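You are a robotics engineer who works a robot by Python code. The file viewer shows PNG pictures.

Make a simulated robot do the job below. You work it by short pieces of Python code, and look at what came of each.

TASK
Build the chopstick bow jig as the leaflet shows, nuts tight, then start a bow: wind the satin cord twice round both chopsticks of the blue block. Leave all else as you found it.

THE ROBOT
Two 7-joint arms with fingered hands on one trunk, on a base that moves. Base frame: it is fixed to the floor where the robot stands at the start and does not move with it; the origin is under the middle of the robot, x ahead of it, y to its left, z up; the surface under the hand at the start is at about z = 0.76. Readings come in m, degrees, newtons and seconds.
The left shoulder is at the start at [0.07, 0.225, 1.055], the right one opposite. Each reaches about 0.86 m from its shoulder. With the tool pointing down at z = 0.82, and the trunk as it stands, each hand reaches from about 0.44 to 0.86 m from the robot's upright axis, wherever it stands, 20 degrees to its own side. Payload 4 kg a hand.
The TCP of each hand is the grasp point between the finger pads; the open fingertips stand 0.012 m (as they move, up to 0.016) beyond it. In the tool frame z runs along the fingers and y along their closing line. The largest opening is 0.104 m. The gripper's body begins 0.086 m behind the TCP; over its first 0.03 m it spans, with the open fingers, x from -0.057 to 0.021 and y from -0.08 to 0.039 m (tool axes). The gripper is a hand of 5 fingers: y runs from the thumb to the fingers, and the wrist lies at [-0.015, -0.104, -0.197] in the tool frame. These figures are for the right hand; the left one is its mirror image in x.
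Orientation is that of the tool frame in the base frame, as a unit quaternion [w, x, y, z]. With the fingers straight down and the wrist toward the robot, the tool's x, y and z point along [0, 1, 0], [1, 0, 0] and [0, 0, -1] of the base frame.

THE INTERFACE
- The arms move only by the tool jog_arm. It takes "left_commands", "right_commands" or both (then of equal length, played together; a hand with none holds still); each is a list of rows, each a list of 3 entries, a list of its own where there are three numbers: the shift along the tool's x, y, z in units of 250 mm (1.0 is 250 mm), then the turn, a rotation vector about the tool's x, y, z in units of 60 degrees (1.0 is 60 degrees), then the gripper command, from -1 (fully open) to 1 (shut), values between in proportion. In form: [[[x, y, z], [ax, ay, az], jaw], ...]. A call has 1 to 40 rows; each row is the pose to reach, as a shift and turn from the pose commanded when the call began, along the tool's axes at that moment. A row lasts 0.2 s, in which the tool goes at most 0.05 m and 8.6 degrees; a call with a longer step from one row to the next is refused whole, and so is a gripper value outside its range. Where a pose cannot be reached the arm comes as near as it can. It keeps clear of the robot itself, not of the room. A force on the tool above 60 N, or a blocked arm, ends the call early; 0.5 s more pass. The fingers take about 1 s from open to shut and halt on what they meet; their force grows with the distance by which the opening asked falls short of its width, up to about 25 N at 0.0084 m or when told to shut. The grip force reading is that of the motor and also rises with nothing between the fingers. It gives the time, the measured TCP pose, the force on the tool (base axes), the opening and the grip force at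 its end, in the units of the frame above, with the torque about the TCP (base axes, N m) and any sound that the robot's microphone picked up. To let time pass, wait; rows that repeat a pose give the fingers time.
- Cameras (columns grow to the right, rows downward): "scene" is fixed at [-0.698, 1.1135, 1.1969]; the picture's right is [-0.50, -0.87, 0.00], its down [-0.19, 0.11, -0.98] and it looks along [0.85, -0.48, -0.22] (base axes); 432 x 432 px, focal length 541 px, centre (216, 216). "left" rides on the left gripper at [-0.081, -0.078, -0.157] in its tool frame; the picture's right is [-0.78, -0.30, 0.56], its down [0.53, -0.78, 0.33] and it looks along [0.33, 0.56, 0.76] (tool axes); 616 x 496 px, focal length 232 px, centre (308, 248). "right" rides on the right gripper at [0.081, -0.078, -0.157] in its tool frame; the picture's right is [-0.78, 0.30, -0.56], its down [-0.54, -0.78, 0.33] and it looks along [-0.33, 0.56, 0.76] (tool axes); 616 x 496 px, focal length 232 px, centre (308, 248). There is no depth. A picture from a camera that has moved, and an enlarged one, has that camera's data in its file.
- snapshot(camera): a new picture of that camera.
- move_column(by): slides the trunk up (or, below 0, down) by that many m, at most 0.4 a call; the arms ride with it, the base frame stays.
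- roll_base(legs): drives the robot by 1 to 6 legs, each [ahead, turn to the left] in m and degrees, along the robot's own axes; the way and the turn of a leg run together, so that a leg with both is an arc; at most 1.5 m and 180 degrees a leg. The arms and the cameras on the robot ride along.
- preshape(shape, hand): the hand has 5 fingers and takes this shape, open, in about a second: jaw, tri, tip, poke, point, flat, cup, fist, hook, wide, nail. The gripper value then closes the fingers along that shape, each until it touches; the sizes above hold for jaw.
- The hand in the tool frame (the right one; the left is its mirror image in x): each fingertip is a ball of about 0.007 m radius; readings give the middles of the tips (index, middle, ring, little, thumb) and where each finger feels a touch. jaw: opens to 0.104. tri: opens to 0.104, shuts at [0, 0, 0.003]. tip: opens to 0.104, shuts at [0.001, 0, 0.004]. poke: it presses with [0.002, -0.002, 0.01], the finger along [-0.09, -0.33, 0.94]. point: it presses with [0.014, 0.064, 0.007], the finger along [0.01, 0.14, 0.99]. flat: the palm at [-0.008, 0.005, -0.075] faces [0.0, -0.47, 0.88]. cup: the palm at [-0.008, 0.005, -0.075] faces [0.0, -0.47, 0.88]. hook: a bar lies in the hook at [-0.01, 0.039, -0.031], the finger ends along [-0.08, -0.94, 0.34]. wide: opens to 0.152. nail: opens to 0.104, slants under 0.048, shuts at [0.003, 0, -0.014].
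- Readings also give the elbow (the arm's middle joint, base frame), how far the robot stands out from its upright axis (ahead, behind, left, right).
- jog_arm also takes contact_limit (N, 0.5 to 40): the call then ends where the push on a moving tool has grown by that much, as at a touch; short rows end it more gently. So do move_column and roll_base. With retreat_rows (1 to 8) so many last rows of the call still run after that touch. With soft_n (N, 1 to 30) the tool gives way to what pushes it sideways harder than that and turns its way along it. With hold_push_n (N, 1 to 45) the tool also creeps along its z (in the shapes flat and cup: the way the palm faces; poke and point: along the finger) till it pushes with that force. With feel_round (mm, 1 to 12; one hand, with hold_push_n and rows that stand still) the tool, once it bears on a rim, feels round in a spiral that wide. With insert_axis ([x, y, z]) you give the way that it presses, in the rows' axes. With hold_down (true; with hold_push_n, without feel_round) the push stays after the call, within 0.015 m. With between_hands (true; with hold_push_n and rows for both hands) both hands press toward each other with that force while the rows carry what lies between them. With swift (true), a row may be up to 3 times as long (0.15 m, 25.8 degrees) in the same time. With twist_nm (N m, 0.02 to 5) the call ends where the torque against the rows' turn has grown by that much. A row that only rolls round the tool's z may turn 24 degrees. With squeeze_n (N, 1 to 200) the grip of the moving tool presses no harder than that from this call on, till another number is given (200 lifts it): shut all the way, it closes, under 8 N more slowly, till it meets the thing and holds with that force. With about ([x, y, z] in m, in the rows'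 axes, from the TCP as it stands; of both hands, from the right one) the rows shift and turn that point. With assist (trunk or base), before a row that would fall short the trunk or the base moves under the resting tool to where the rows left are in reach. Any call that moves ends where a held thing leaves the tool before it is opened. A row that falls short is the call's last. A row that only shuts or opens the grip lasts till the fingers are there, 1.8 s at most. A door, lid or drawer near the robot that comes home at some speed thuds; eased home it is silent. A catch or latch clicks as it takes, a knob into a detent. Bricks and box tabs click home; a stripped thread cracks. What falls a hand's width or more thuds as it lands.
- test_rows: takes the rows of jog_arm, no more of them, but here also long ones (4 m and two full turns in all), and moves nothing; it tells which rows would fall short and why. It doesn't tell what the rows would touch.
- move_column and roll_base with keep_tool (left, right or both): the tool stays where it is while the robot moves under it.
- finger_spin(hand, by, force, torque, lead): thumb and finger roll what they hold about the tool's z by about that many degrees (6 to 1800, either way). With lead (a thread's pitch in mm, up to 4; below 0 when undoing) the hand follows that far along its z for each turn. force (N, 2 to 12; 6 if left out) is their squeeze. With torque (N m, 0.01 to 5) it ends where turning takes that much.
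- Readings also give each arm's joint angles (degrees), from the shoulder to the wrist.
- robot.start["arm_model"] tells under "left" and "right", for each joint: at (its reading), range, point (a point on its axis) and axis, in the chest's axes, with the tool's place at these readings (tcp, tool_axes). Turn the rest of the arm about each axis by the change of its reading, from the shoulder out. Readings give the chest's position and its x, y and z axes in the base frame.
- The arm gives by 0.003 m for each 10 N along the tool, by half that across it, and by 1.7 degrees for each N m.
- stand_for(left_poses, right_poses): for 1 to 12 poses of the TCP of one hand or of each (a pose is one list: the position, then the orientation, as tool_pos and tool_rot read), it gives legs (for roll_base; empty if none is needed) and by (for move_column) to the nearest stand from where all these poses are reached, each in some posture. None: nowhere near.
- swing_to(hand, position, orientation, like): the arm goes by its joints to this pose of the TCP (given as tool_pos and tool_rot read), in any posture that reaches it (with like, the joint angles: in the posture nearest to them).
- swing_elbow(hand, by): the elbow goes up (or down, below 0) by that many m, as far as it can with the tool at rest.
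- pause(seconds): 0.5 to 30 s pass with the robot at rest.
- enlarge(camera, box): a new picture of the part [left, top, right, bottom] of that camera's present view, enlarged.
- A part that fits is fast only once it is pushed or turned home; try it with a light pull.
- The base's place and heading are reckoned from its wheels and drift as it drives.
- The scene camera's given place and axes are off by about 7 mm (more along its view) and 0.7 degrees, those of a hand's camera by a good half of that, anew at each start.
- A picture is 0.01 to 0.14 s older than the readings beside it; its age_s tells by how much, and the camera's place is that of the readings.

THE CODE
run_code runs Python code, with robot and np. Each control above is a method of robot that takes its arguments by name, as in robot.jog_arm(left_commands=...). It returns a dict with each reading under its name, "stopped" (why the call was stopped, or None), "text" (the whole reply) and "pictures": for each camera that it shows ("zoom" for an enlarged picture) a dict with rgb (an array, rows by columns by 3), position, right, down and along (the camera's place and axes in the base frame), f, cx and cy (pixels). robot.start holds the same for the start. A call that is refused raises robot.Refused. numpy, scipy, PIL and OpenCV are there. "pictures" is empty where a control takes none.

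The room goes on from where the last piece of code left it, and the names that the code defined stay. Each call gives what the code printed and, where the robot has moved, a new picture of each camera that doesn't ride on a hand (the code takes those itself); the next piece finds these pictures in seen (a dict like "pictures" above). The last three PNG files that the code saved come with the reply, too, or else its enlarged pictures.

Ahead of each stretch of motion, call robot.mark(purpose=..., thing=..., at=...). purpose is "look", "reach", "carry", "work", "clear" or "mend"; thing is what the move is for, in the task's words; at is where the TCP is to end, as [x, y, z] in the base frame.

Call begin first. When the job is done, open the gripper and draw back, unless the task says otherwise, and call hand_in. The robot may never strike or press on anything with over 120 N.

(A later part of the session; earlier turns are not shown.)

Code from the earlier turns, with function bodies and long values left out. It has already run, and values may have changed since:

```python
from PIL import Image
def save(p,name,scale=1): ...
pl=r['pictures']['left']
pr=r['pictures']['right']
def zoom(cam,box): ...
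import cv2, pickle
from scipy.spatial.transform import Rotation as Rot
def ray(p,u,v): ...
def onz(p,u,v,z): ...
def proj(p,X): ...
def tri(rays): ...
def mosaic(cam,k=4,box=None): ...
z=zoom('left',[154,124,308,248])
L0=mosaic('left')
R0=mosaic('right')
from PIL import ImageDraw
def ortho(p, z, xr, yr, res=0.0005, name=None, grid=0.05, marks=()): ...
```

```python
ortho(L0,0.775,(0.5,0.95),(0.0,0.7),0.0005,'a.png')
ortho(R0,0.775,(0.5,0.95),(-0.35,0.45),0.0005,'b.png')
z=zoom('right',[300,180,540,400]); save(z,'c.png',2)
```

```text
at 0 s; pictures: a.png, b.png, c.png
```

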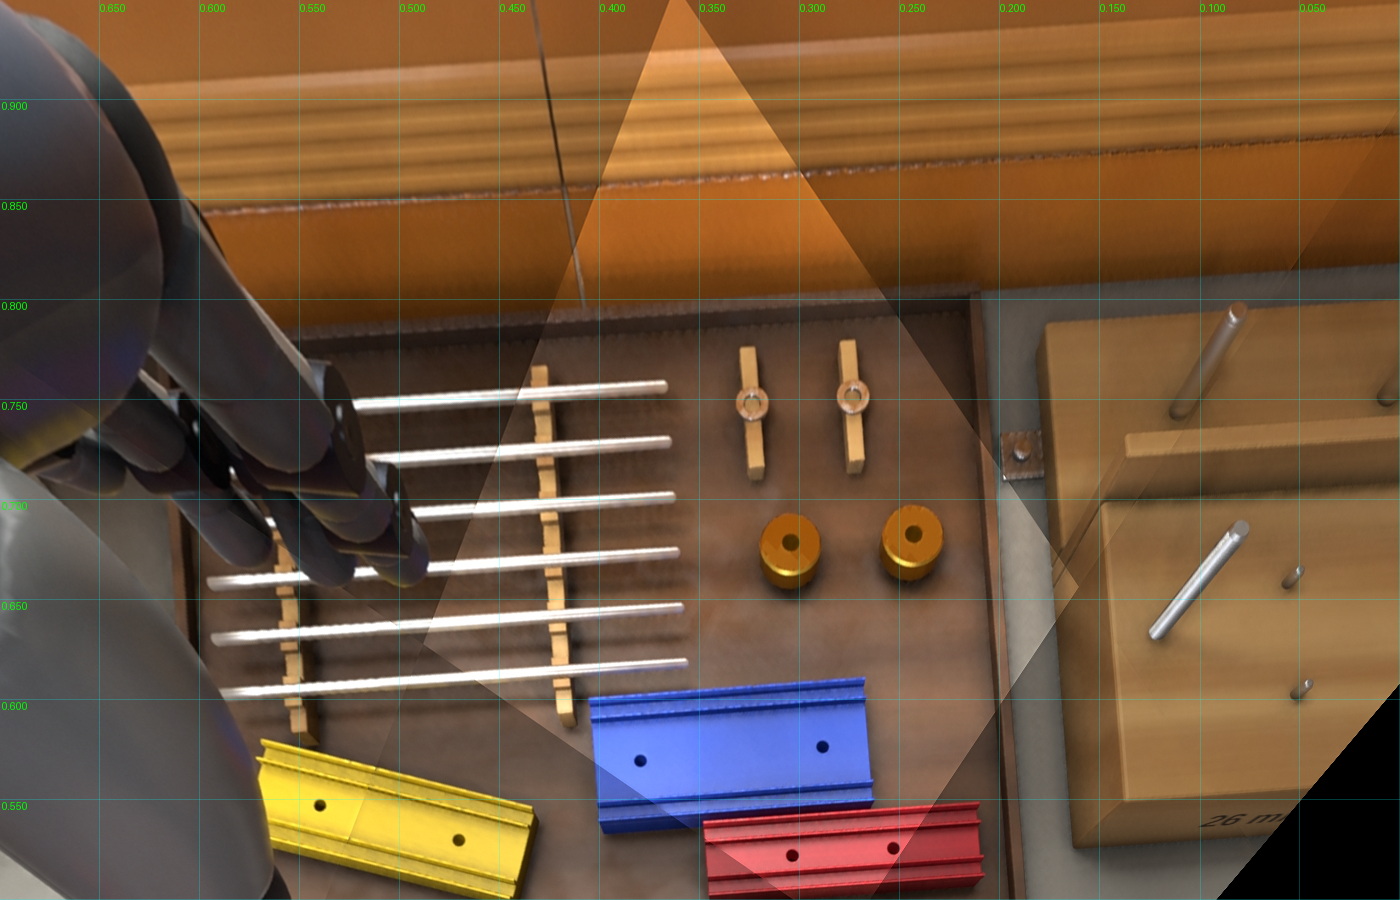

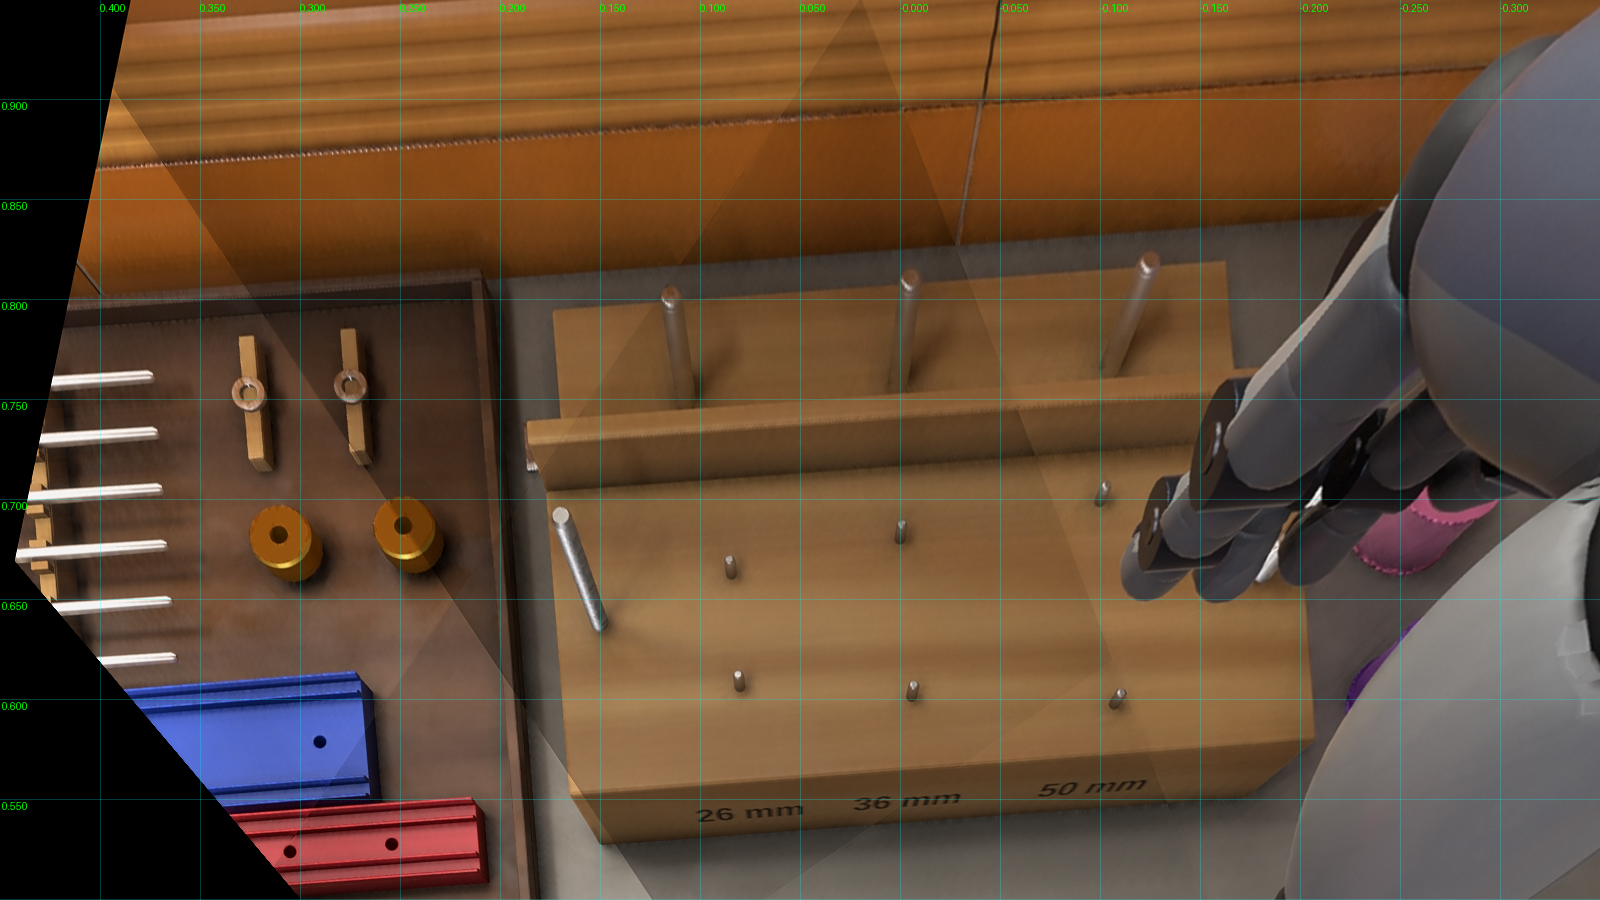

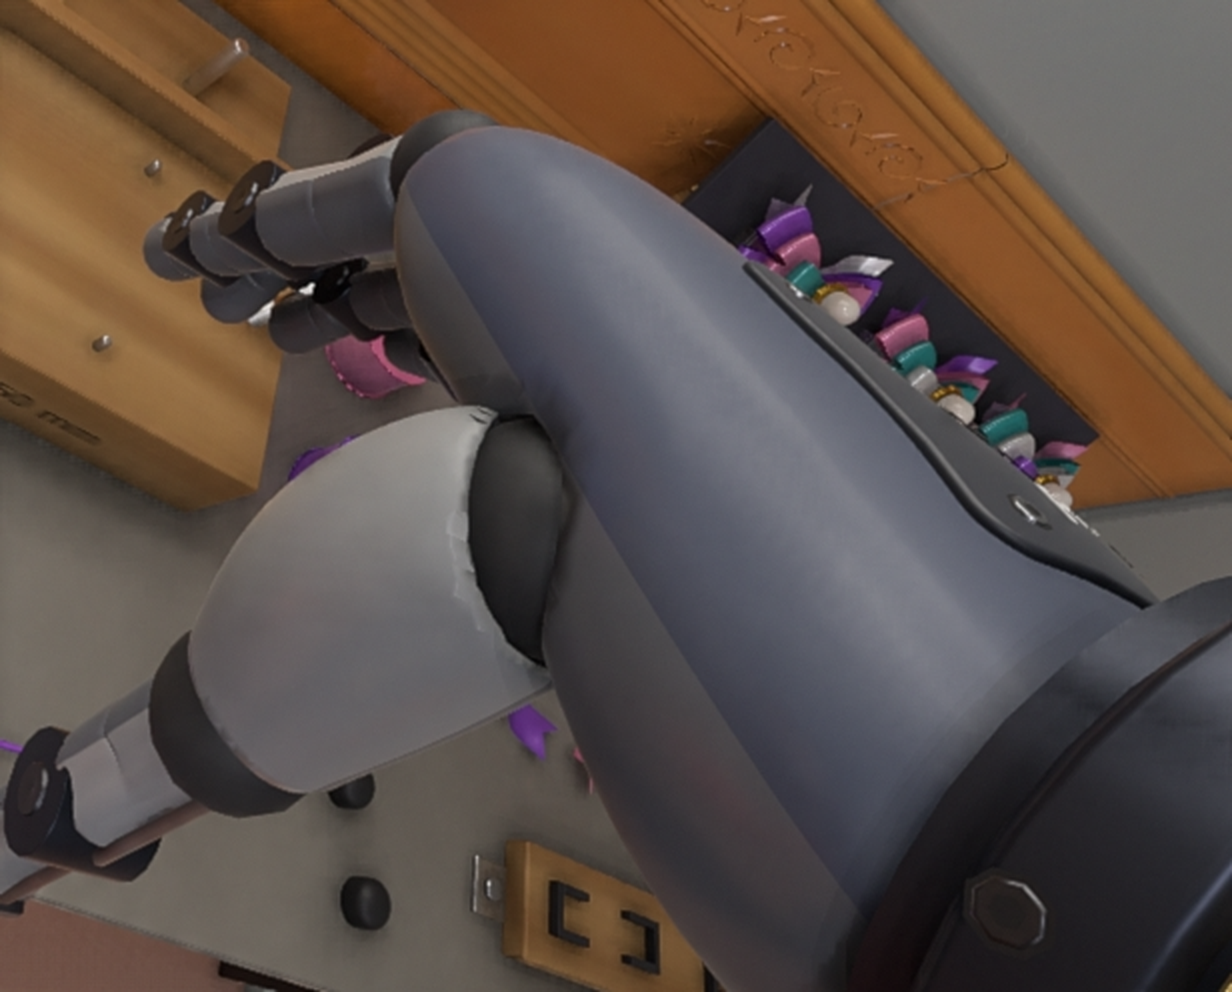

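```python
import time
def oray(p,x,y,z):
    o=np.array(p['position']); d=np.array([x,y,z])-o; return o,d/np.linalg.norm(d)
def La(u,v,top=0.75): return oray(L0,top-v*0.0005,0.7-u*0.0005,0.775)
def Rb(u,v,top=0.95,left=0.45): return oray(R0,top-v*0.0005,left-u*0.0005,0.775)
pairs={'blue hole R':((822,747),(320,742)),'red hole L':((792,855),(290,851)),'red hole R':((893,848),(391,844)),
'nutL hole':((790,542),(279,535)),'nutR hole':((913,534),(403,526)),'washL':((752,403),(248,393)),'washR':((853,396),(350,386)),
'stud top':((1241,527),(560,515)),'stud base':((1155,636),(601,628)),'base top corner':((1124,800),(570,795)),'base bot corner':((1074,848),(601,845)),
'pin red far top':((1300,569),(729,559)),'pin red near top':((1309,684),(738,675)),'spindle top':((1239,311),(670,294)),'wall top front':((1126,436),(527,422)),
'low plate far corner':((1047,323),(553,311)),'chop end0':((686,662),(175,657)),'chop end5':((666,386),(153,376)),'tray corner':((980,289),(481,270))}
for k,(a,b) in pairs.items():
    X,e=tri([La(*a,top=0.95),Rb(*b)]); print(k,X,np.round(e,4))
```

```text
blue hole R [0.5772 0.289  0.776 ] [0.0011 0.0011]
red hole L [0.523 0.304 0.776] [0.0009 0.0009]
red hole R [0.5265 0.2537 0.7762] [0.0009 0.0009]
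nutL hole [0.6753 0.3054 0.7812] [0.0012 0.0012]
nutR hole [0.6797 0.2447 0.7809] [0.0014 0.0014]
washL [0.7494 0.324  0.7765] [0.0017 0.0017]
washR [0.7531 0.2735 0.7763] [0.0017 0.0017]
stud top [0.6111 0.1407 0.8607] [0.001 0.001]
stud base [0.6105 0.1406 0.806 ] [0.0012 0.0012]
base top corner [0.5351 0.1549 0.8058] [0.0007 0.0007]
base bot corner [0.5347 0.1543 0.7575] [0.0009 0.0009]
pin red far top [0.6338 0.0814 0.815 ] [0.0014 0.0014]
pin red near top [0.5827 0.0774 0.8149] [0.0013 0.0013]
spindle top [0.7506 0.1075 0.8144] [0.0022 0.0022]
wall top front [0.6803 0.1657 0.8278] [0.0017 0.0017]
low plate far corner [0.7956 0.1742 0.7715] [0.002 0.002]
chop end0 [0.6158 0.3566 0.7812] [0.0009 0.0009]
chop end5 [0.7521 0.3664 0.7816] [0.0016 0.0016]
tray corner [0.811  0.2089 0.7743] [0.003 0.003]
at 0 s; pictures: none, as the robot has not moved
```

```python
def look(cam,X,size=103,snap=None):
    p=snap or robot.snapshot(camera=cam)['pictures'][cam]
    u,v=proj(p,X); H,W=p['rgb'].shape[:2]
    w=size; h=int(round(size*H/W))
    l=int(np.clip(round(u-w/2),0,W-w)); t=int(np.clip(round(v-h/2),0,H-h))
    return zoom(cam,[l,t,l+w,t+h])
def tile(ims,name,cols=2,scale=1.0):
    ims=[(Image.fromarray(i['rgb']) if isinstance(i,dict) else i) for i in ims]
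    ims=[i.resize((int(i.width*scale),int(i.height*scale)),Image.LANCZOS) for i in ims]
    w=max(i.width for i in ims);h=max(i.height for i in ims); rows=(len(ims)+cols-1)//cols
    out=Image.new('RGB',(w*cols,h*rows))
    for k,i in enumerate(ims): out.paste(i,((k%cols)*w,(k//cols)*h))
    out.save(name)
tile([look('scene',[0.55,0.3,0.775],36),look('scene',[0.7,0.29,0.775],36),look('scene',[0.62,0.55,0.775],36),look('scene',[0.42,0.53,0.775],36)],'a.png',2,1.6)
tile([look('right',[0.55,0.26,0.775],103),look('right',[0.71,0.29,0.775],103),look('left',[0.55,0.32,0.775],103),look('left',[0.67,0.41,0.775],103)],'b.png',2,1.3)
```

```text
at 0 s; pictures: a.png, b.png
```

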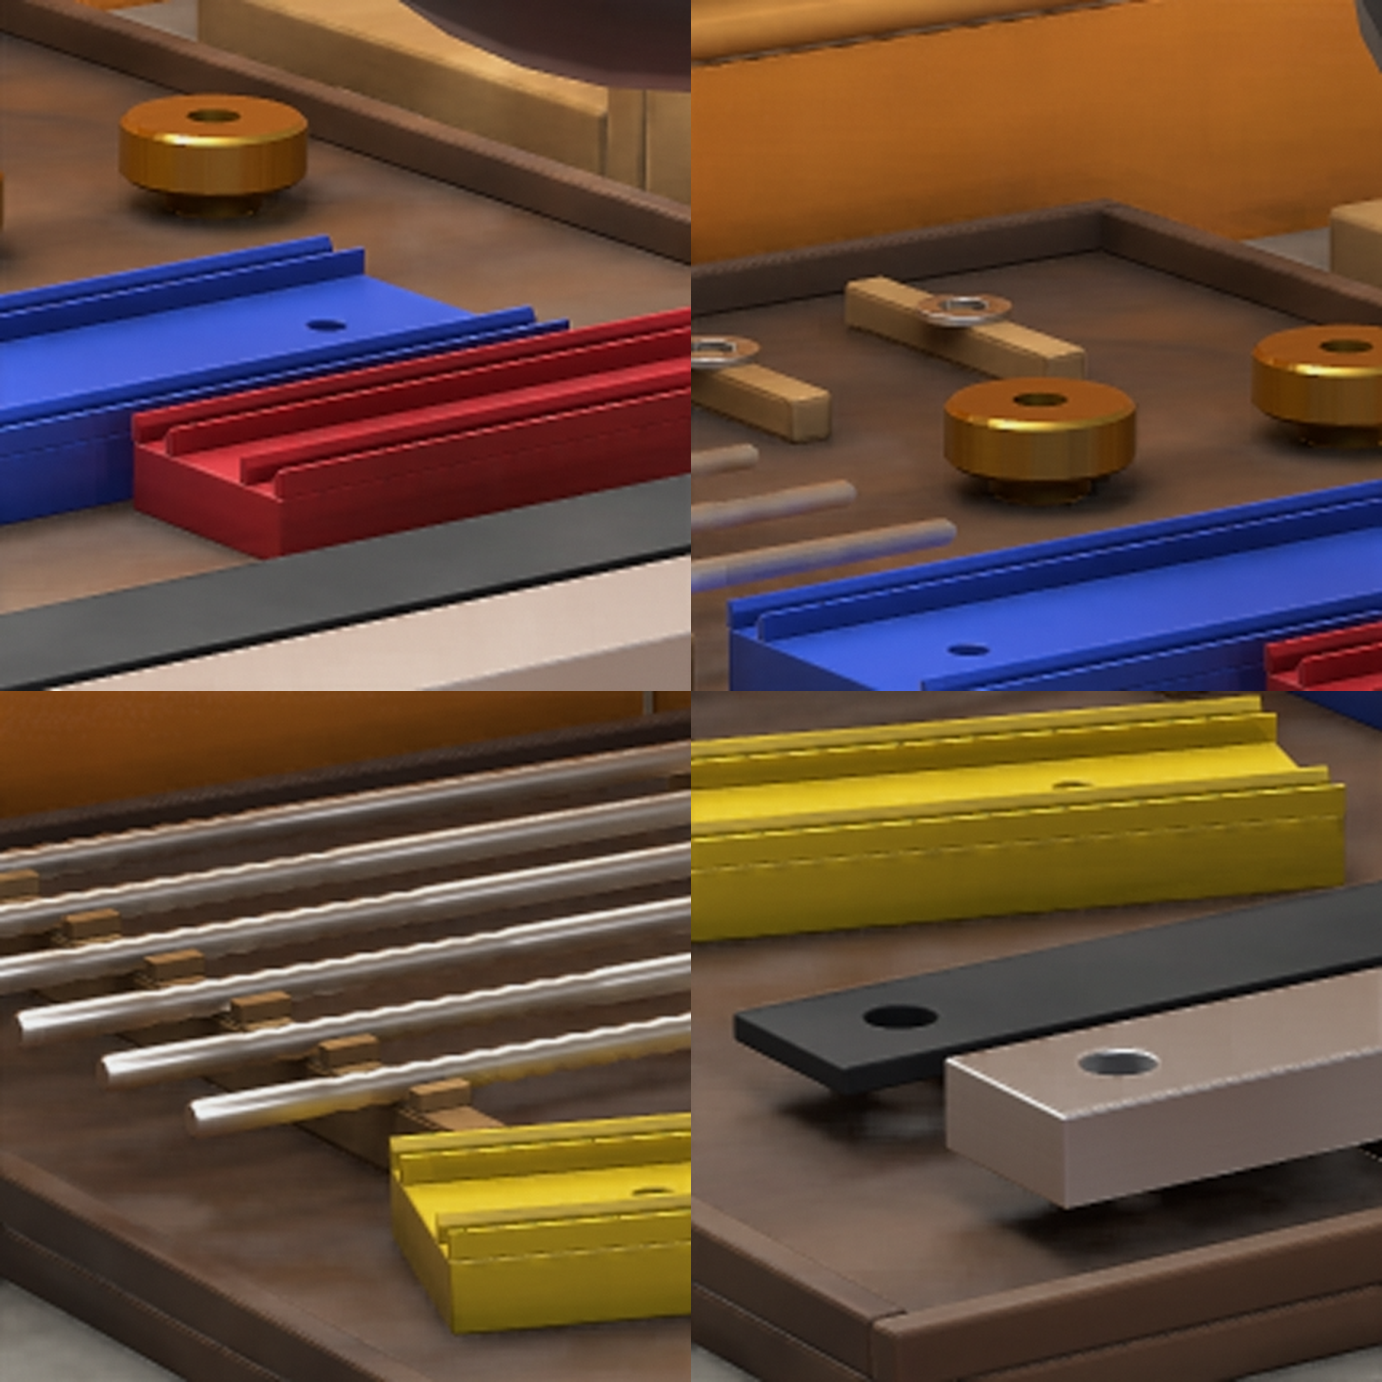

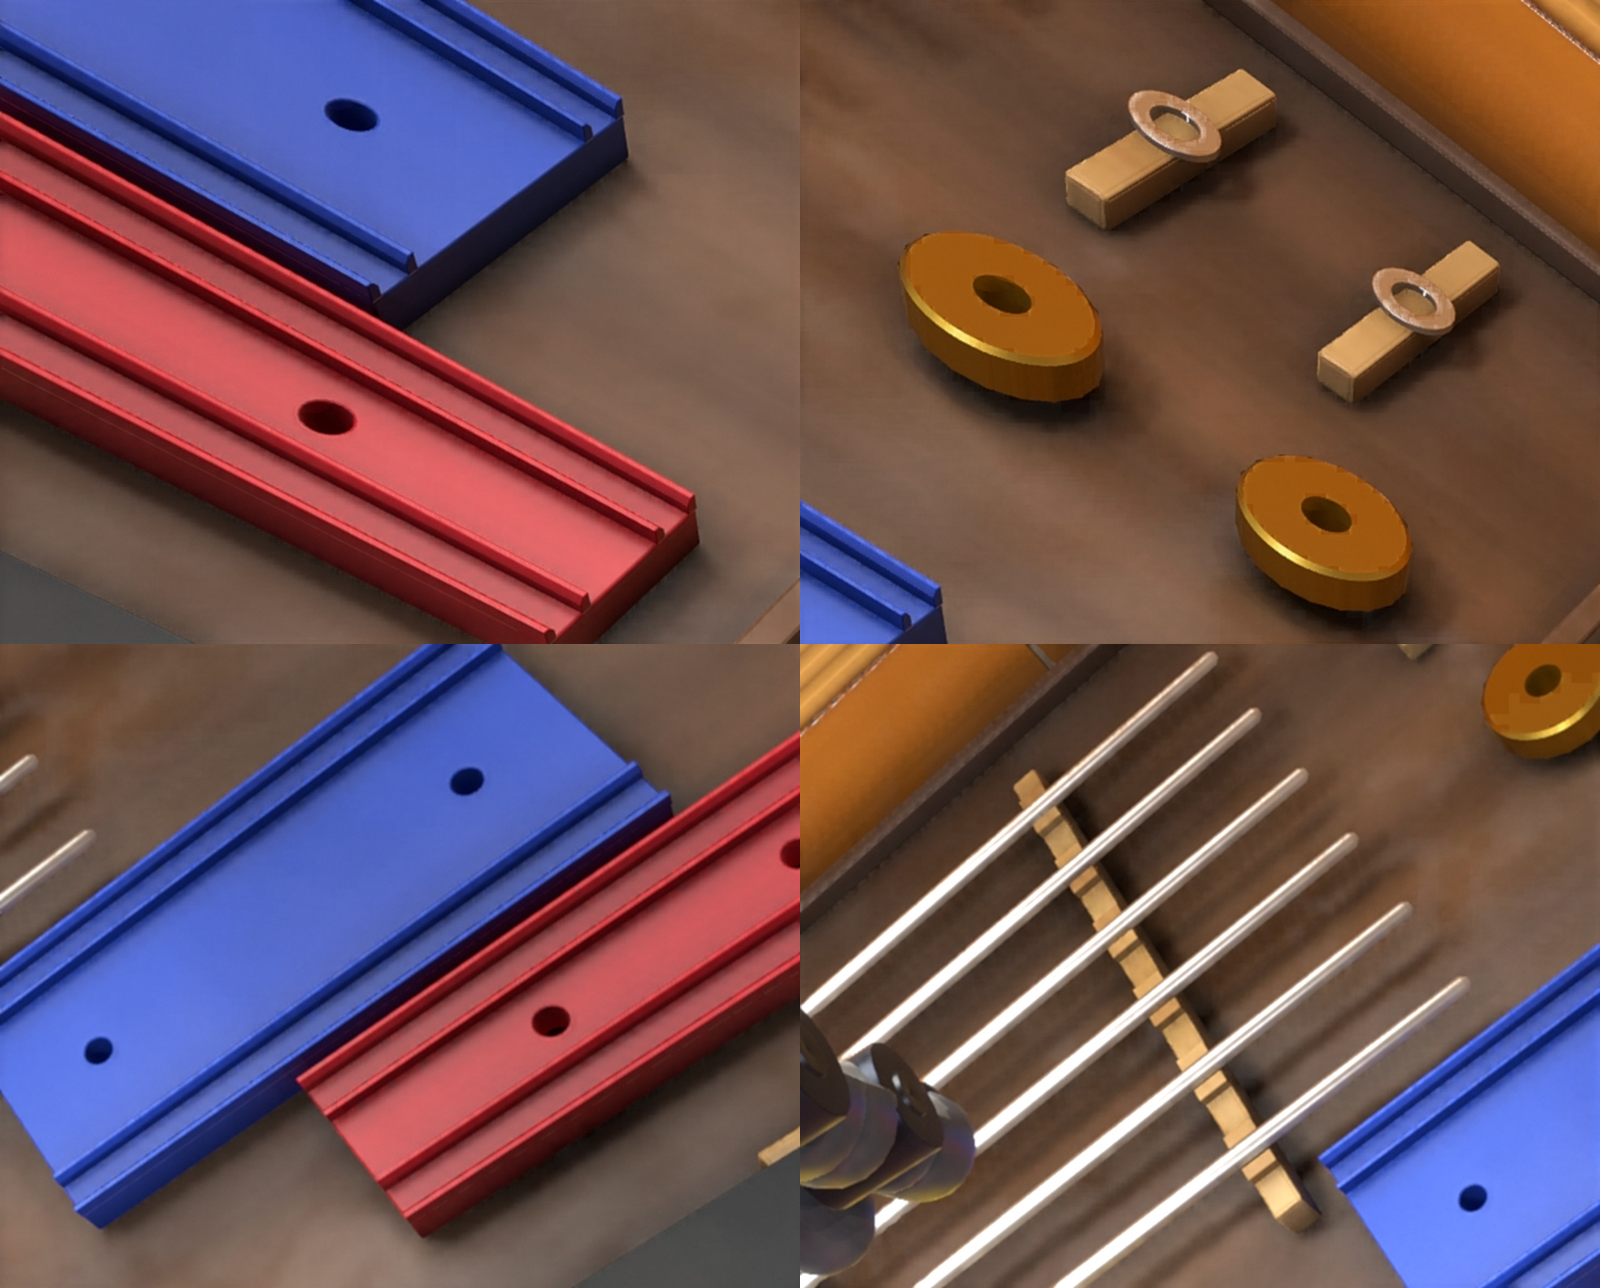

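```python
from scipy.optimize import least_squares
from scipy.ndimage import map_coordinates, gaussian_filter
def sample(p,P,ch=None):
    uv=proj(p,P)
    if '_f' not in p: p['_f']=p['rgb'].astype(np.float32)
    return np.stack([map_coordinates(p['_f'][...,c],[uv[...,1]-0.5,uv[...,0]-0.5],order=1,mode='nearest') for c in range(3)],-1)
def fitcirc(p,X,r,search=0.003,arc=None,band=0.0008,fixr=False,sign=0):
    # circle on plane z=X[2]; returns centre, radius, rms
    X=np.array(X,float)
    th=np.linspace(0,2*np.pi,72,endpoint=False) if arc is None else np.radians(np.linspace(arc[0],arc[1],60))
    D=np.stack([np.cos(th),np.sin(th),0*th],-1)
    if search>0:
        g=np.arange(-search,search+1e-9,0.00025)
        C=X+np.stack(list(np.meshgrid(g,g,indexing='ij'))+[np.zeros((len(g),len(g)))],-1)
        a=sample(p,C[:,:,None,:]+D*(r+0.0005)); b=sample(p,C[:,:,None,:]+D*(r-0.0005))
        s=np.sqrt(np.linalg.norm(a-b,axis=-1)).mean(-1) if sign==0 else (sign*(a-b).sum(-1)).mean(-1)
        i,j=np.unravel_index(s.argmax(),s.shape); X=C[i,j]
    for it in range(3):
        rr=np.arange(r-band-0.0003,r+band+0.0003,0.00005)
        S=sample(p,X+D[:,None,:]*rr[None,:,None])
        S=gaussian_filter(S,(0.6,2.5,0))
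        G=np.gradient(S,axis=1)
        G=(np.linalg.norm(G,axis=-1) if sign==0 else sign*G.sum(-1))[:,6:-6]; k=G.argmax(1); w=G.max(1)
        E=X[:2]+D[:,:2]*rr[6:-6][k][:,None]
        w=np.clip(w/np.median(w),0,1)
        if fixr:
            s=least_squares(lambda q:w*(np.linalg.norm(E-q,axis=1)-r),X[:2],loss='cauchy',f_scale=0.0001); X[:2]=s.x
        else:
            s=least_squares(lambda q:w*(np.linalg.norm(E-q[:2],axis=1)-q[2]),[*X[:2],r],loss='cauchy',f_scale=0.0001); X[:2]=s.x[:2]; r=s.x[2]
    return X,r,float(np.median(np.abs(s.fun)))
def patch(p,X,half=0.012,res=0.0001,circ=None,label=None):
    im=ortho(p,X[2],(X[0]-half,X[0]+half),(X[1]-half,X[1]+half),res,grid=0)
    d=ImageDraw.Draw(im); c=half/res
    if circ:
        for rr in np.atleast_1d(circ):
            for a in range(0,360,20): d.arc([c-rr/res,c-rr/res,c+rr/res,c+rr/res],a,a+6,fill=(0,255,0))
    d.line([c-3,c,c+3,c],fill=(0,255,0)); d.line([c,c-3,c,c+3],fill=(0,255,0))
    if label: d.text((2,2),label,fill=(255,255,0))
    return im
F={'blueR':([0.5772,0.289,0.776],0.0032),'blueL':([0.570,0.3795,0.776],0.0032),'redL':([0.523,0.304,0.776],0.0032),'redR':([0.5265,0.2537,0.776],0.0032),
'yelL':([0.547,0.539,0.776],0.0032),'yelR':([0.530,0.470,0.776],0.0032),'nutL':([0.6753,0.3054,0.781],0.0042),'nutR':([0.6797,0.2447,0.781],0.0042),
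'washL':([0.7494,0.324,0.7765],0.008),'washR':([0.7531,0.2735,0.7765],0.008),'rubR':([0.468,0.241,0.776],0.0048),'barR':([0.416,0.236,0.784],0.0048),'barL':([0.393,0.538,0.784],0.0048),
'studL':([0.6111,0.1407,0.8607],0.0035)}
def visible(p,X,m=10):
    u,v=proj(p,X); H,W=p['rgb'].shape[:2]; return m<u<W-m and m<v<H-m and (np.array(X)-p['position'])@p['along']>0.02
ims=[]
for nm,p in (('L',L0),('R',R0)):
    for k,(X,r) in F.items():
        if not visible(p,X): continue
        C,rr,e=fitcirc(p,X,r); print(nm,k,C,round(rr*2000,2),round(e*1000,3)); ims.append(patch(p,C,circ=rr,label=nm+k))
tile(ims,'a.png',6)
```

```text
L blueR [0.5762 0.289  0.776 ] 6.12 0.038
L blueL [0.5693 0.3799 0.776 ] 6.04 0.048
L redL [0.522  0.3041 0.776 ] 6.2 0.047
L redR [0.5256 0.2537 0.776 ] 6.23 0.042
L yelL [0.547  0.5396 0.776 ] 5.89 0.04
L yelR [0.5297 0.4704 0.776 ] 6.1 0.045
L nutL [0.6737 0.3053 0.781 ] 8.54 0.043
L nutR [0.6778 0.2449 0.781 ] 8.57 0.042
L washL [0.7471 0.3242 0.7765] 16.3 0.067
L washR [0.7505 0.2739 0.7765] 16.25 0.091
L rubR [0.468  0.2408 0.776 ] 9.7 0.045
L barR [0.4154 0.2367 0.784 ] 9.82 0.045
L barL [0.393  0.5381 0.784 ] 9.71 0.047
L studL [0.6095 0.1413 0.8607] 5.96 0.039
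R blueR [0.5786 0.2896 0.776 ] 6.35 0.002
R redL [0.5239 0.3046 0.776 ] 6.41 0.041
R redR [0.5276 0.2538 0.776 ] 6.4 0.04
R nutL [0.6774 0.3064 0.781 ] 8.83 0.041
R nutR [0.6819 0.2453 0.781 ] 8.82 0.042
R washL [0.7521 0.325  0.7765] 16.31 0.054
R washR [0.7558 0.2742 0.7765] 16.32 0.088
R rubR [0.4697 0.2419 0.776 ] 9.81 0.031
R studL [0.6126 0.1409 0.8607] 6.16 0.041
at 0 s; pictures: a.png
```

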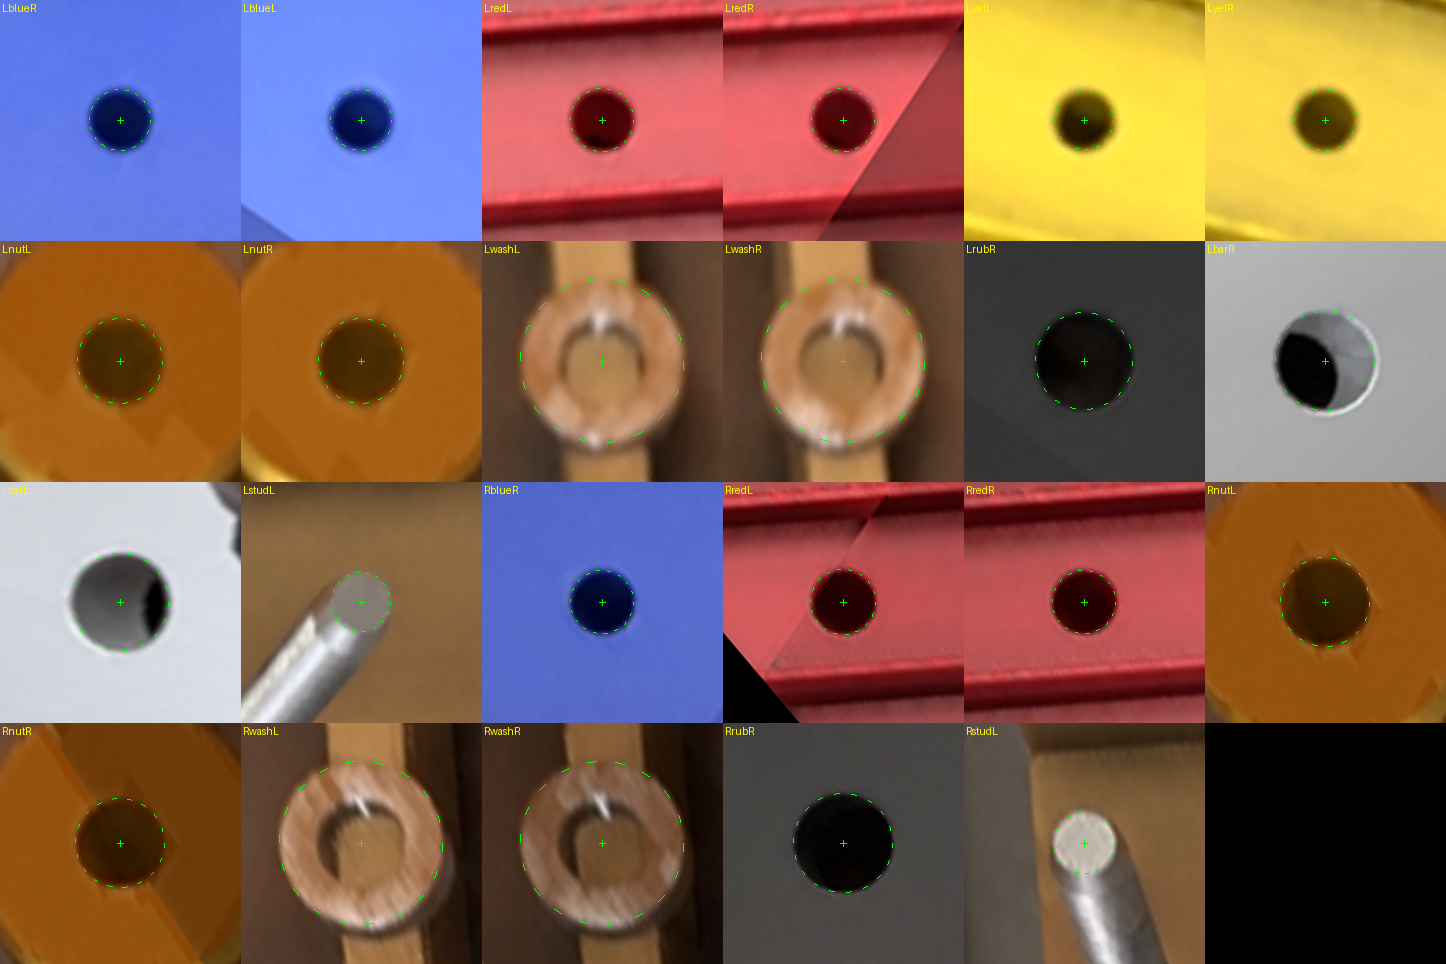

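```python
from scipy.interpolate import PchipInterpolator
from scipy.spatial.transform import Slerp
RD=np.array([[0,1,0],[1,0,0],[0,0,-1.]]).T
def Rz(a): return Rot.from_euler('z',a,degrees=True).as_matrix()
def Rax(ax,a): ax=np.array(ax,float); return Rot.from_rotvec(ax/np.linalg.norm(ax)*np.radians(a)).as_matrix()
def down(yaw): return Rz(yaw)@RD
def q2R(q): return Rot.from_quat([q[1],q[2],q[3],q[0]]).as_matrix()
def R2q(R): q=Rot.from_matrix(R).as_quat(); return [float(q[3]),float(q[0]),float(q[1]),float(q[2])]
ST=dict(robot.start); GR={'left':-1.0,'right':-1.0}
def upd(r):
    for k,v in r.items():
        if k not in('pictures',): ST[k]=v
    return r
def pose(h): return np.array(ST[h+'_tool_pos'],float),q2R(ST[h+'_tool_rot'])
def yawof(R): return np.degrees(np.arctan2(R[1,1],R[0,1]))
def brief(h,r=None):
    p,R=pose(h)
    print(f"t={ST['time_s']} {h}: pos {p} yaw {yawof(R):.2f} z {R[:,2]} F {ST[h+'_ft_force']} T {ST[h+'_wrist_torque']} w {ST[h+'_width']} g {ST[h+'_grasp_force']} stop {ST.get('stopped')}")
    if r is not None:
        ex=[l for l in r['text'].split('\n') if not any(l.startswith(s) for s in('time_s','left_tool','right_tool','left_ft','right_ft','left_wrist','right_wrist','left_width','right_width','left_grasp','right_grasp','left_shape','right_shape','left_fingertips','right_fingertips','left_joint','right_joint','left_elbow','right_elbow','trunk travel','robot x','stands out','chest'))]
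        if ex: print('   ',' | '.join(ex))
def plan(h,wps,v=0.04,w=7.0,n=None,start=None,ease=True):
    # wps: list of (pos,R,grip[,slow]); returns list of (pos,R,grip), one for each row
    p0,R0_=start if start is not None else pose(h)
    P=[p0];Rs=[R0_];G=[GR[h]];c=[0.]
    for wp in wps:
        p=P[-1] if wp[0] is None else np.array(wp[0],float); R=Rs[-1] if wp[1] is None else wp[1]; g=G[-1] if len(wp)<3 or wp[2] is None else wp[2]
        vv=wp[3] if len(wp)>3 else v
        c.append(c[-1]+max(np.linalg.norm(p-P[-1])/vv,np.degrees(Rot.from_matrix(Rs[-1].T@R).magnitude())/w,0.3))
        P.append(p);Rs.append(R);G.append(g)
    c=np.array(c); fp=PchipInterpolator(c,np.array(P)); sl=Slerp(c,Rot.from_matrix(np.array(Rs)))
    N=n or max(1,int(np.ceil(c[-1]+(1 if ease and c[-1]>2 else 0))))
    while True:
        if ease and N>=4:
            sp=np.ones(N); sp[0]=0.5; sp[-1]=0.5
        else: sp=np.ones(N)
        s=np.clip(np.cumsum(sp)/sp.sum()*c[-1],0,c[-1])
        pp=fp(s); RR=sl(s); gg=np.interp(s,c,G)
        dp=np.linalg.norm(np.diff(np.vstack([p0,pp]),axis=0),axis=1).max()
        allR=Rot.concatenate([Rot.from_matrix(R0_),RR]); da=np.degrees((allR[:-1].inv()*allR[1:]).magnitude()).max()
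        if (dp<0.048 and da<8.3) or n: break
        N+=1
    return [(pp[i],RR[i].as_matrix(),float(gg[i])) for i in range(N)]
def torows(h,seq,start=None):
    p0,R0_=start if start is not None else pose(h)
    return [[(R0_.T@(p-p0)/0.25).tolist(),(np.degrees(Rot.from_matrix(R0_.T@R).as_rotvec())/60).tolist(),float(np.clip(g,-1,1))] for p,R,g in seq]
def jog(rows,quiet=False,**kw):
    r=upd(robot.jog_arm(**{h+'_commands':v for h,v in rows.items()},**kw))
    for h,v in rows.items():
        GR[h]=v[-1][2]
        if not quiet: brief(h,r if h==list(rows)[-1] else None)
    return r
def go(h,wps,v=0.04,w=7.0,hold=0,**kw):
    seq=plan(h,wps,v,w); seq+= [seq[-1]]*hold
    return jog({h:torows(h,seq)},**kw)
def go2(wl,wr,v=0.04,w=7.0,**kw):
    n=max(len(plan('left',wl,v,w)),len(plan('right',wr,v,w)))
    return jog({'left':torows('left',plan('left',wl,v,w,n)),'right':torows('right',plan('right',wr,v,w,n))},**kw)
def test(h,poses):
    rows=torows(h,[(np.array(p,float),R,-1) for p,R in poses])
    r=robot.test_rows(**{h+'_commands':rows}); print(r['text']); return r
# kinematics
AM=robot.start['arm_model']
def fk(h,q,chest=None,full=False):
    m=AM[h]; Rm=np.eye(3); t=np.zeros(3); pts=[]; axs=[]
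    for i in range(7):
        a=np.array(m['axis'][i]); a/=np.linalg.norm(a); p=np.array(m['point'][i])
        pts.append(Rm@p+t); axs.append(Rm@a)
        Ri=Rot.from_rotvec(a*np.radians(q[i]-m['at'][i])).as_matrix()
        t=t+Rm@(p-Ri@p); Rm=Rm@Ri
    c=np.array(ST['chest position']) if chest is None else np.array(chest)
    out=(Rm@np.array(m['tcp'])+t+c, Rm@np.array(m['tool_axes']).T)
    return out+(np.array(pts)+c,np.array(axs)) if full else out
def ik(h,p,R,q0=None,chest=None,reg=1e-5):
    m=AM[h]; lo,hi=np.array(m['range']).T; q0=np.clip(np.array(ST[h+'_joint angles'] if q0 is None else q0,float),lo+0.1,hi-0.1)
    def f(q):
        pp,RR=fk(h,q,chest); return np.r_[pp-p,0.2*Rot.from_matrix(RR@R.T).as_rotvec(),reg*(q-(lo+hi)/2)/(hi-lo)*100]
    s=least_squares(f,q0,bounds=(lo,hi),x_scale=50)
    return s.x,np.linalg.norm(s.fun[:6]),np.minimum(s.x-lo,hi-s.x).min()
for nm,h,p,y in [('red pick','left',[0.527,0.228,0.78],4),('red place','left',[0.55,0.075,0.82],-86),('blue place','left',[0.6,-0.1,0.82],-86),('bar pick','left',[0.405,0.39,0.785],4),('bar place','left',[0.62,-0.01,0.83],4),
  ('washer','left',[0.75,0.32,0.78],-86),('studR','left',[0.635,-0.16,0.86],-60),('chop','left',[0.745,0.48,0.785],4),('park','right',[0.5,-0.28,0.93],45),('spindleL','right',[0.75,0.107,0.82],45),('spindleL','right',[0.75,0.107,0.82],90)]:
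    q,e,mg=ik(h,np.array(p),down(y)); print(nm,np.round(q),round(e,4),round(mg))
test('left',[([0.527,0.228,0.78],down(4)),([0.55,0.075,0.9],down(-86))]);
test('right',[([0.5,-0.28,0.93],down(45))]);
```

```text
red pick [ 43.  51. -48. 119.  36. -85.  56.] 0.0 25
red place [ 64.  31. -57.  87.  89. -78. -39.] 0.0 37
blue place [ 70.   0. -55.  57.  77. -76. -40.] 0.0 23
bar pick [-21.  57.  24. 132.  49. -76.  28.] 0.0 12
bar place [ 64.   7. -58.  85.  25. -95.  59.] 0.0 20
washer [  81.   18.  -43.    7.   81.  -82. -102.] 0.0527 5
studR [ 74. -10. -53.  49.  59. -71. -12.] 0.0 13
chop [ 69.  28. -14.  27.  34. -61. -17.] 0.0 25
park [ 58.  65. -36. 110.  90. -80.  -6.] 0.0 34
spindleL [ 84. -19. -51.   7.  63. -51. -25.] 0.0173 4
spindleL [ 84. -15. -63.   7.  96. -63. -75.] 0.0617 5
every row is in reach
left fingertips at the last pose, as now bent (base frame): [[0.548, 0.017, 0.897], [0.565, 0.017, 0.896], [0.582, 0.017, 0.9], [0.597, 0.021, 0.919], [0.546, 0.134, 0.898]]
every row is in reach
right fingertips at the last pose, as now bent (base frame): [[0.536, -0.234, 0.928], [0.548, -0.245, 0.927], [0.56, -0.257, 0.931], [0.57, -0.269, 0.95], [0.457, -0.321, 0.929]]
at 0 s; pictures: scene
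```

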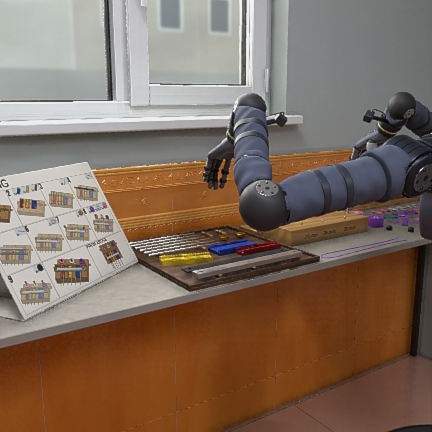

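```python
VIEWS={}
def keep(name,cam,k=4,box=None):
    p=mosaic(cam,k,box); p['cam']=cam; p['tool']=pose(cam) if cam!='scene' else None; VIEWS[name]=p; return p
for n,p,c in(('L0',L0,'left'),('R0',R0,'right')): p['cam']=c; p['tool']=pose(c); VIEWS[n]=p
robot.mark(purpose='reach',thing='red block',at=[0.527,0.228,0.78])
r=upd(robot.preshape(shape='tri',hand='left')); print(ST['left_fingertips'],ST['left_width'])
r=go2([([0.527,0.228,0.87],down(4),-0.15)],[([0.50,-0.27,0.95],down(45),-1)])
print(ST['left_fingertips'],ST['left_joint angles'],ST['right_joint angles'],ST['chest position'],ST['robot x, y, heading'])
print(r['pictures'].keys())
L1=keep('L1','left'); R1=keep('R1','right')
save(L1,'a.png',0.5); save(R1,'b.png',0.5)
```

```text
[[-0.0082, 0.0577, 0.0031], [0.009, 0.0593, 0.0046], [0.0254, -0.0075, -0.0503], [0.0359, -0.0109, -0.0551], [-0.0001, -0.0593, 0.0022]] 0.1022
t=3.0 left: pos [0.5287 0.2307 0.8728] yaw 3.89 z [-0.0029  0.0027 -1.    ] F [-0.2, -0.5, -1.0] T [-0.02, -0.02, 0.0] w 0.0577 g 0.0 stop None
t=3.0 right: pos [ 0.4991 -0.2685  0.9504] yaw 45.18 z [ 0.  0. -1.] F [-0.3, 0.1, 0.0] T [-0.02, 0.05, -0.02] w 0.1034 g 0.1 stop None
    left joints allow a turn about the tool's z of: [220.0, -120.0] | right joints allow a turn about the tool's z of: [180.0, -160.0]
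[[-0.0086, 0.0352, 0.0041], [0.0094, 0.0367, 0.004], [0.0251, -0.0069, -0.0552], [0.0376, -0.0074, -0.0614], [0.0, -0.0364, 0.0028]] [48.8, 44.9, -35.6, 120.4, 41.9, -100.4, 48.8] [75.3, 68.9, -55.6, 110.6, 95.2, -74.2, -4.4] [-0.0004, 0.0013, 1.056] [0.0029, 0.0026, 0.1]
dict_keys([])
(496, 616, 3) 927.3 1232.0 992.0
(496, 616, 3) 927.3 1232.0 992.0
at 3 s; pictures: scene, a.png, b.png
```

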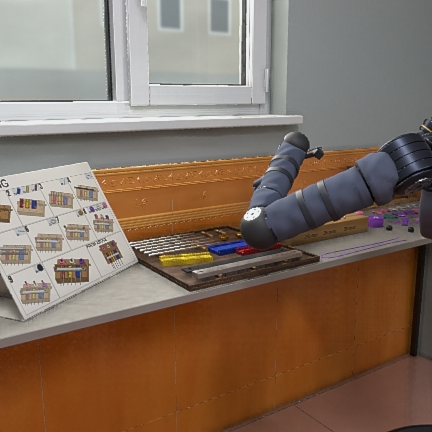

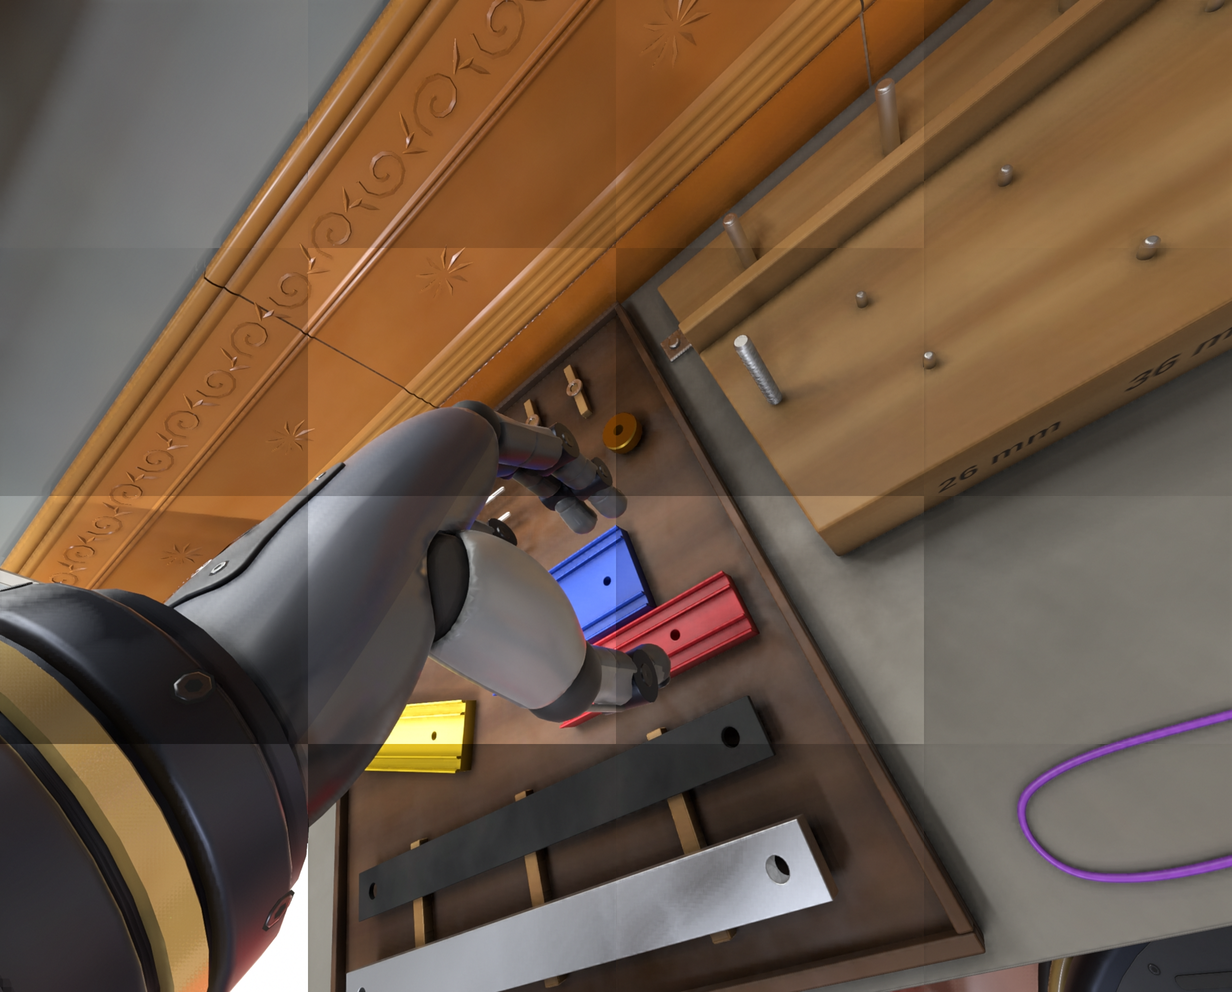

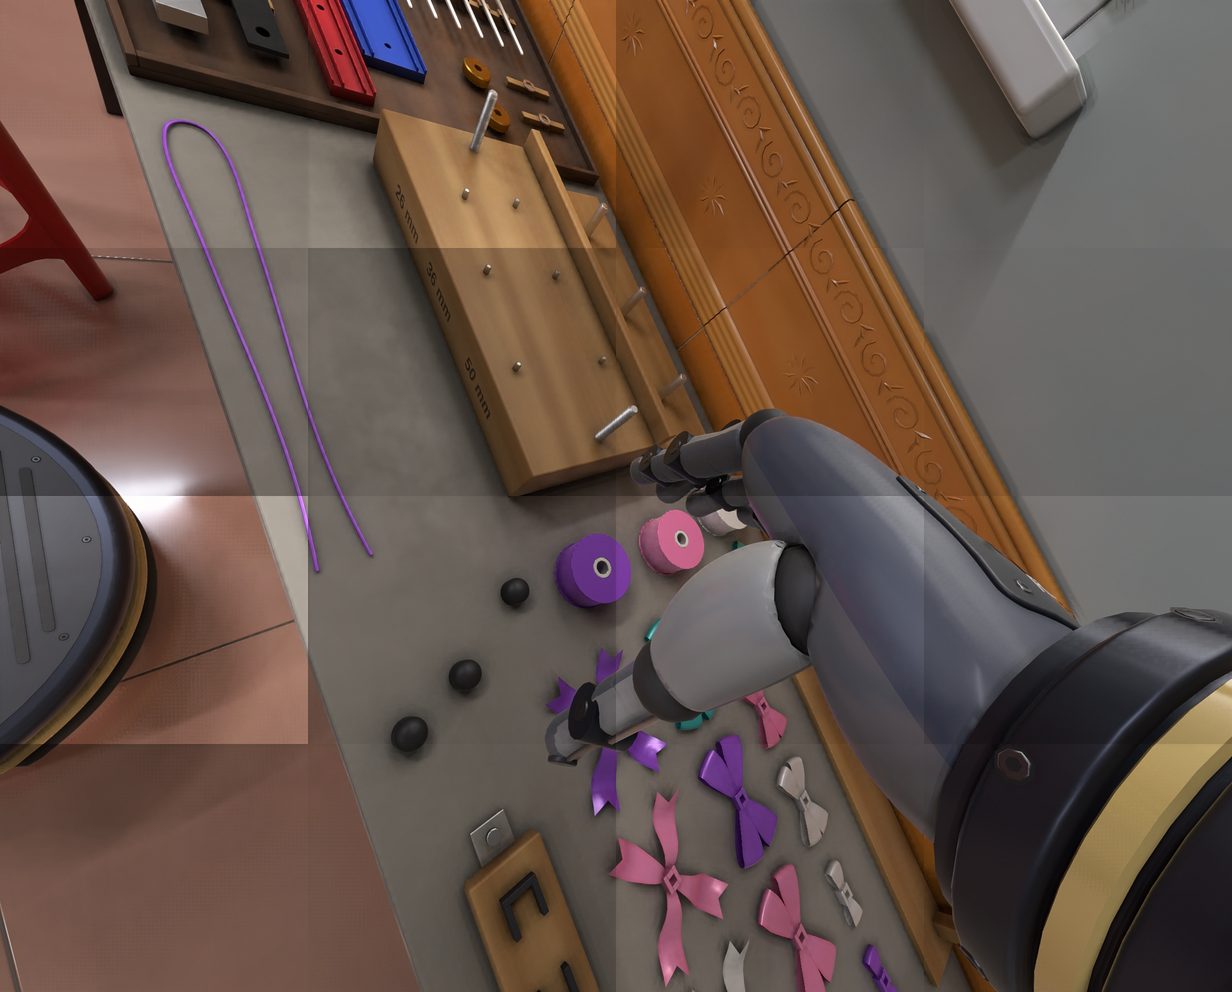

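```python
OFF={'left':np.array([-0.081,-0.078,-0.157]),'right':np.array([0.081,-0.078,-0.157])}
def camR(p): return np.array([p['right'],p['down'],p['along']]).T
for n,p in VIEWS.items():
    tp,tR=p['tool']; print(n,tR.T@(p['position']-tp),(tR.T@camR(p)).T.ravel())
s=robot.snapshot(camera='left'); print(s.keys()); print(s['pictures']['left']['position'],L1['position'])
PIN={'pRn':[0.5827,0.0774,0.815],'pRf':[0.6338,0.0814,0.815]}
for nm,(u,v) in {'pYn':(913,684),'pYf':(901,524),'pBn':(1121,693),'pBf':(1105,486)}.items():
    o,d=Rb(u,v); PIN[nm]=(o+d*(0.815-o[2])/d[2]).tolist()
print(PIN)
ims=[]
for nm in('L0','R0','L1','R1'):
    for k,X in PIN.items():
        ims.append(patch(VIEWS[nm],np.array(X),label=nm+k))
tile(ims,'a.png',6)
```

```text
L0 [-0.0809 -0.078  -0.1583] [-0.7758 -0.2958  0.5573  0.5348 -0.7771  0.3319  0.3349  0.5555  0.761 ]
R0 [ 0.0829 -0.0797 -0.1577] [-0.7762  0.2944 -0.5575 -0.5339 -0.7773  0.3327 -0.3355  0.5559  0.7605]
L1 [-0.0815 -0.0773 -0.1577] [-0.7749 -0.2961  0.5584  0.5353 -0.7771  0.3308  0.336   0.5553  0.7608]
R1 [ 0.0802 -0.08   -0.1555] [-0.777   0.2946 -0.5564 -0.5337 -0.7769  0.3339 -0.334   0.5564  0.7608]
dict_keys(['stopped', 'text', 'taken', 'pictures'])
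[0.4576 0.1437 1.0305] [0.4576 0.1437 1.0305]
{'pRn': [0.5827, 0.0774, 0.815], 'pRf': [0.6338, 0.0814, 0.815], 'pYn': [0.5802140845070423, -0.00017887323943663325, 0.815], 'pYf': [0.6512, 0.005145070422535196, 0.815], 'pBn': [0.5762211267605634, -0.09246056338028172, 0.815], 'pBf': [0.6680591549295776, -0.0853619718309859, 0.815]}
at 3 s; pictures: a.png
```

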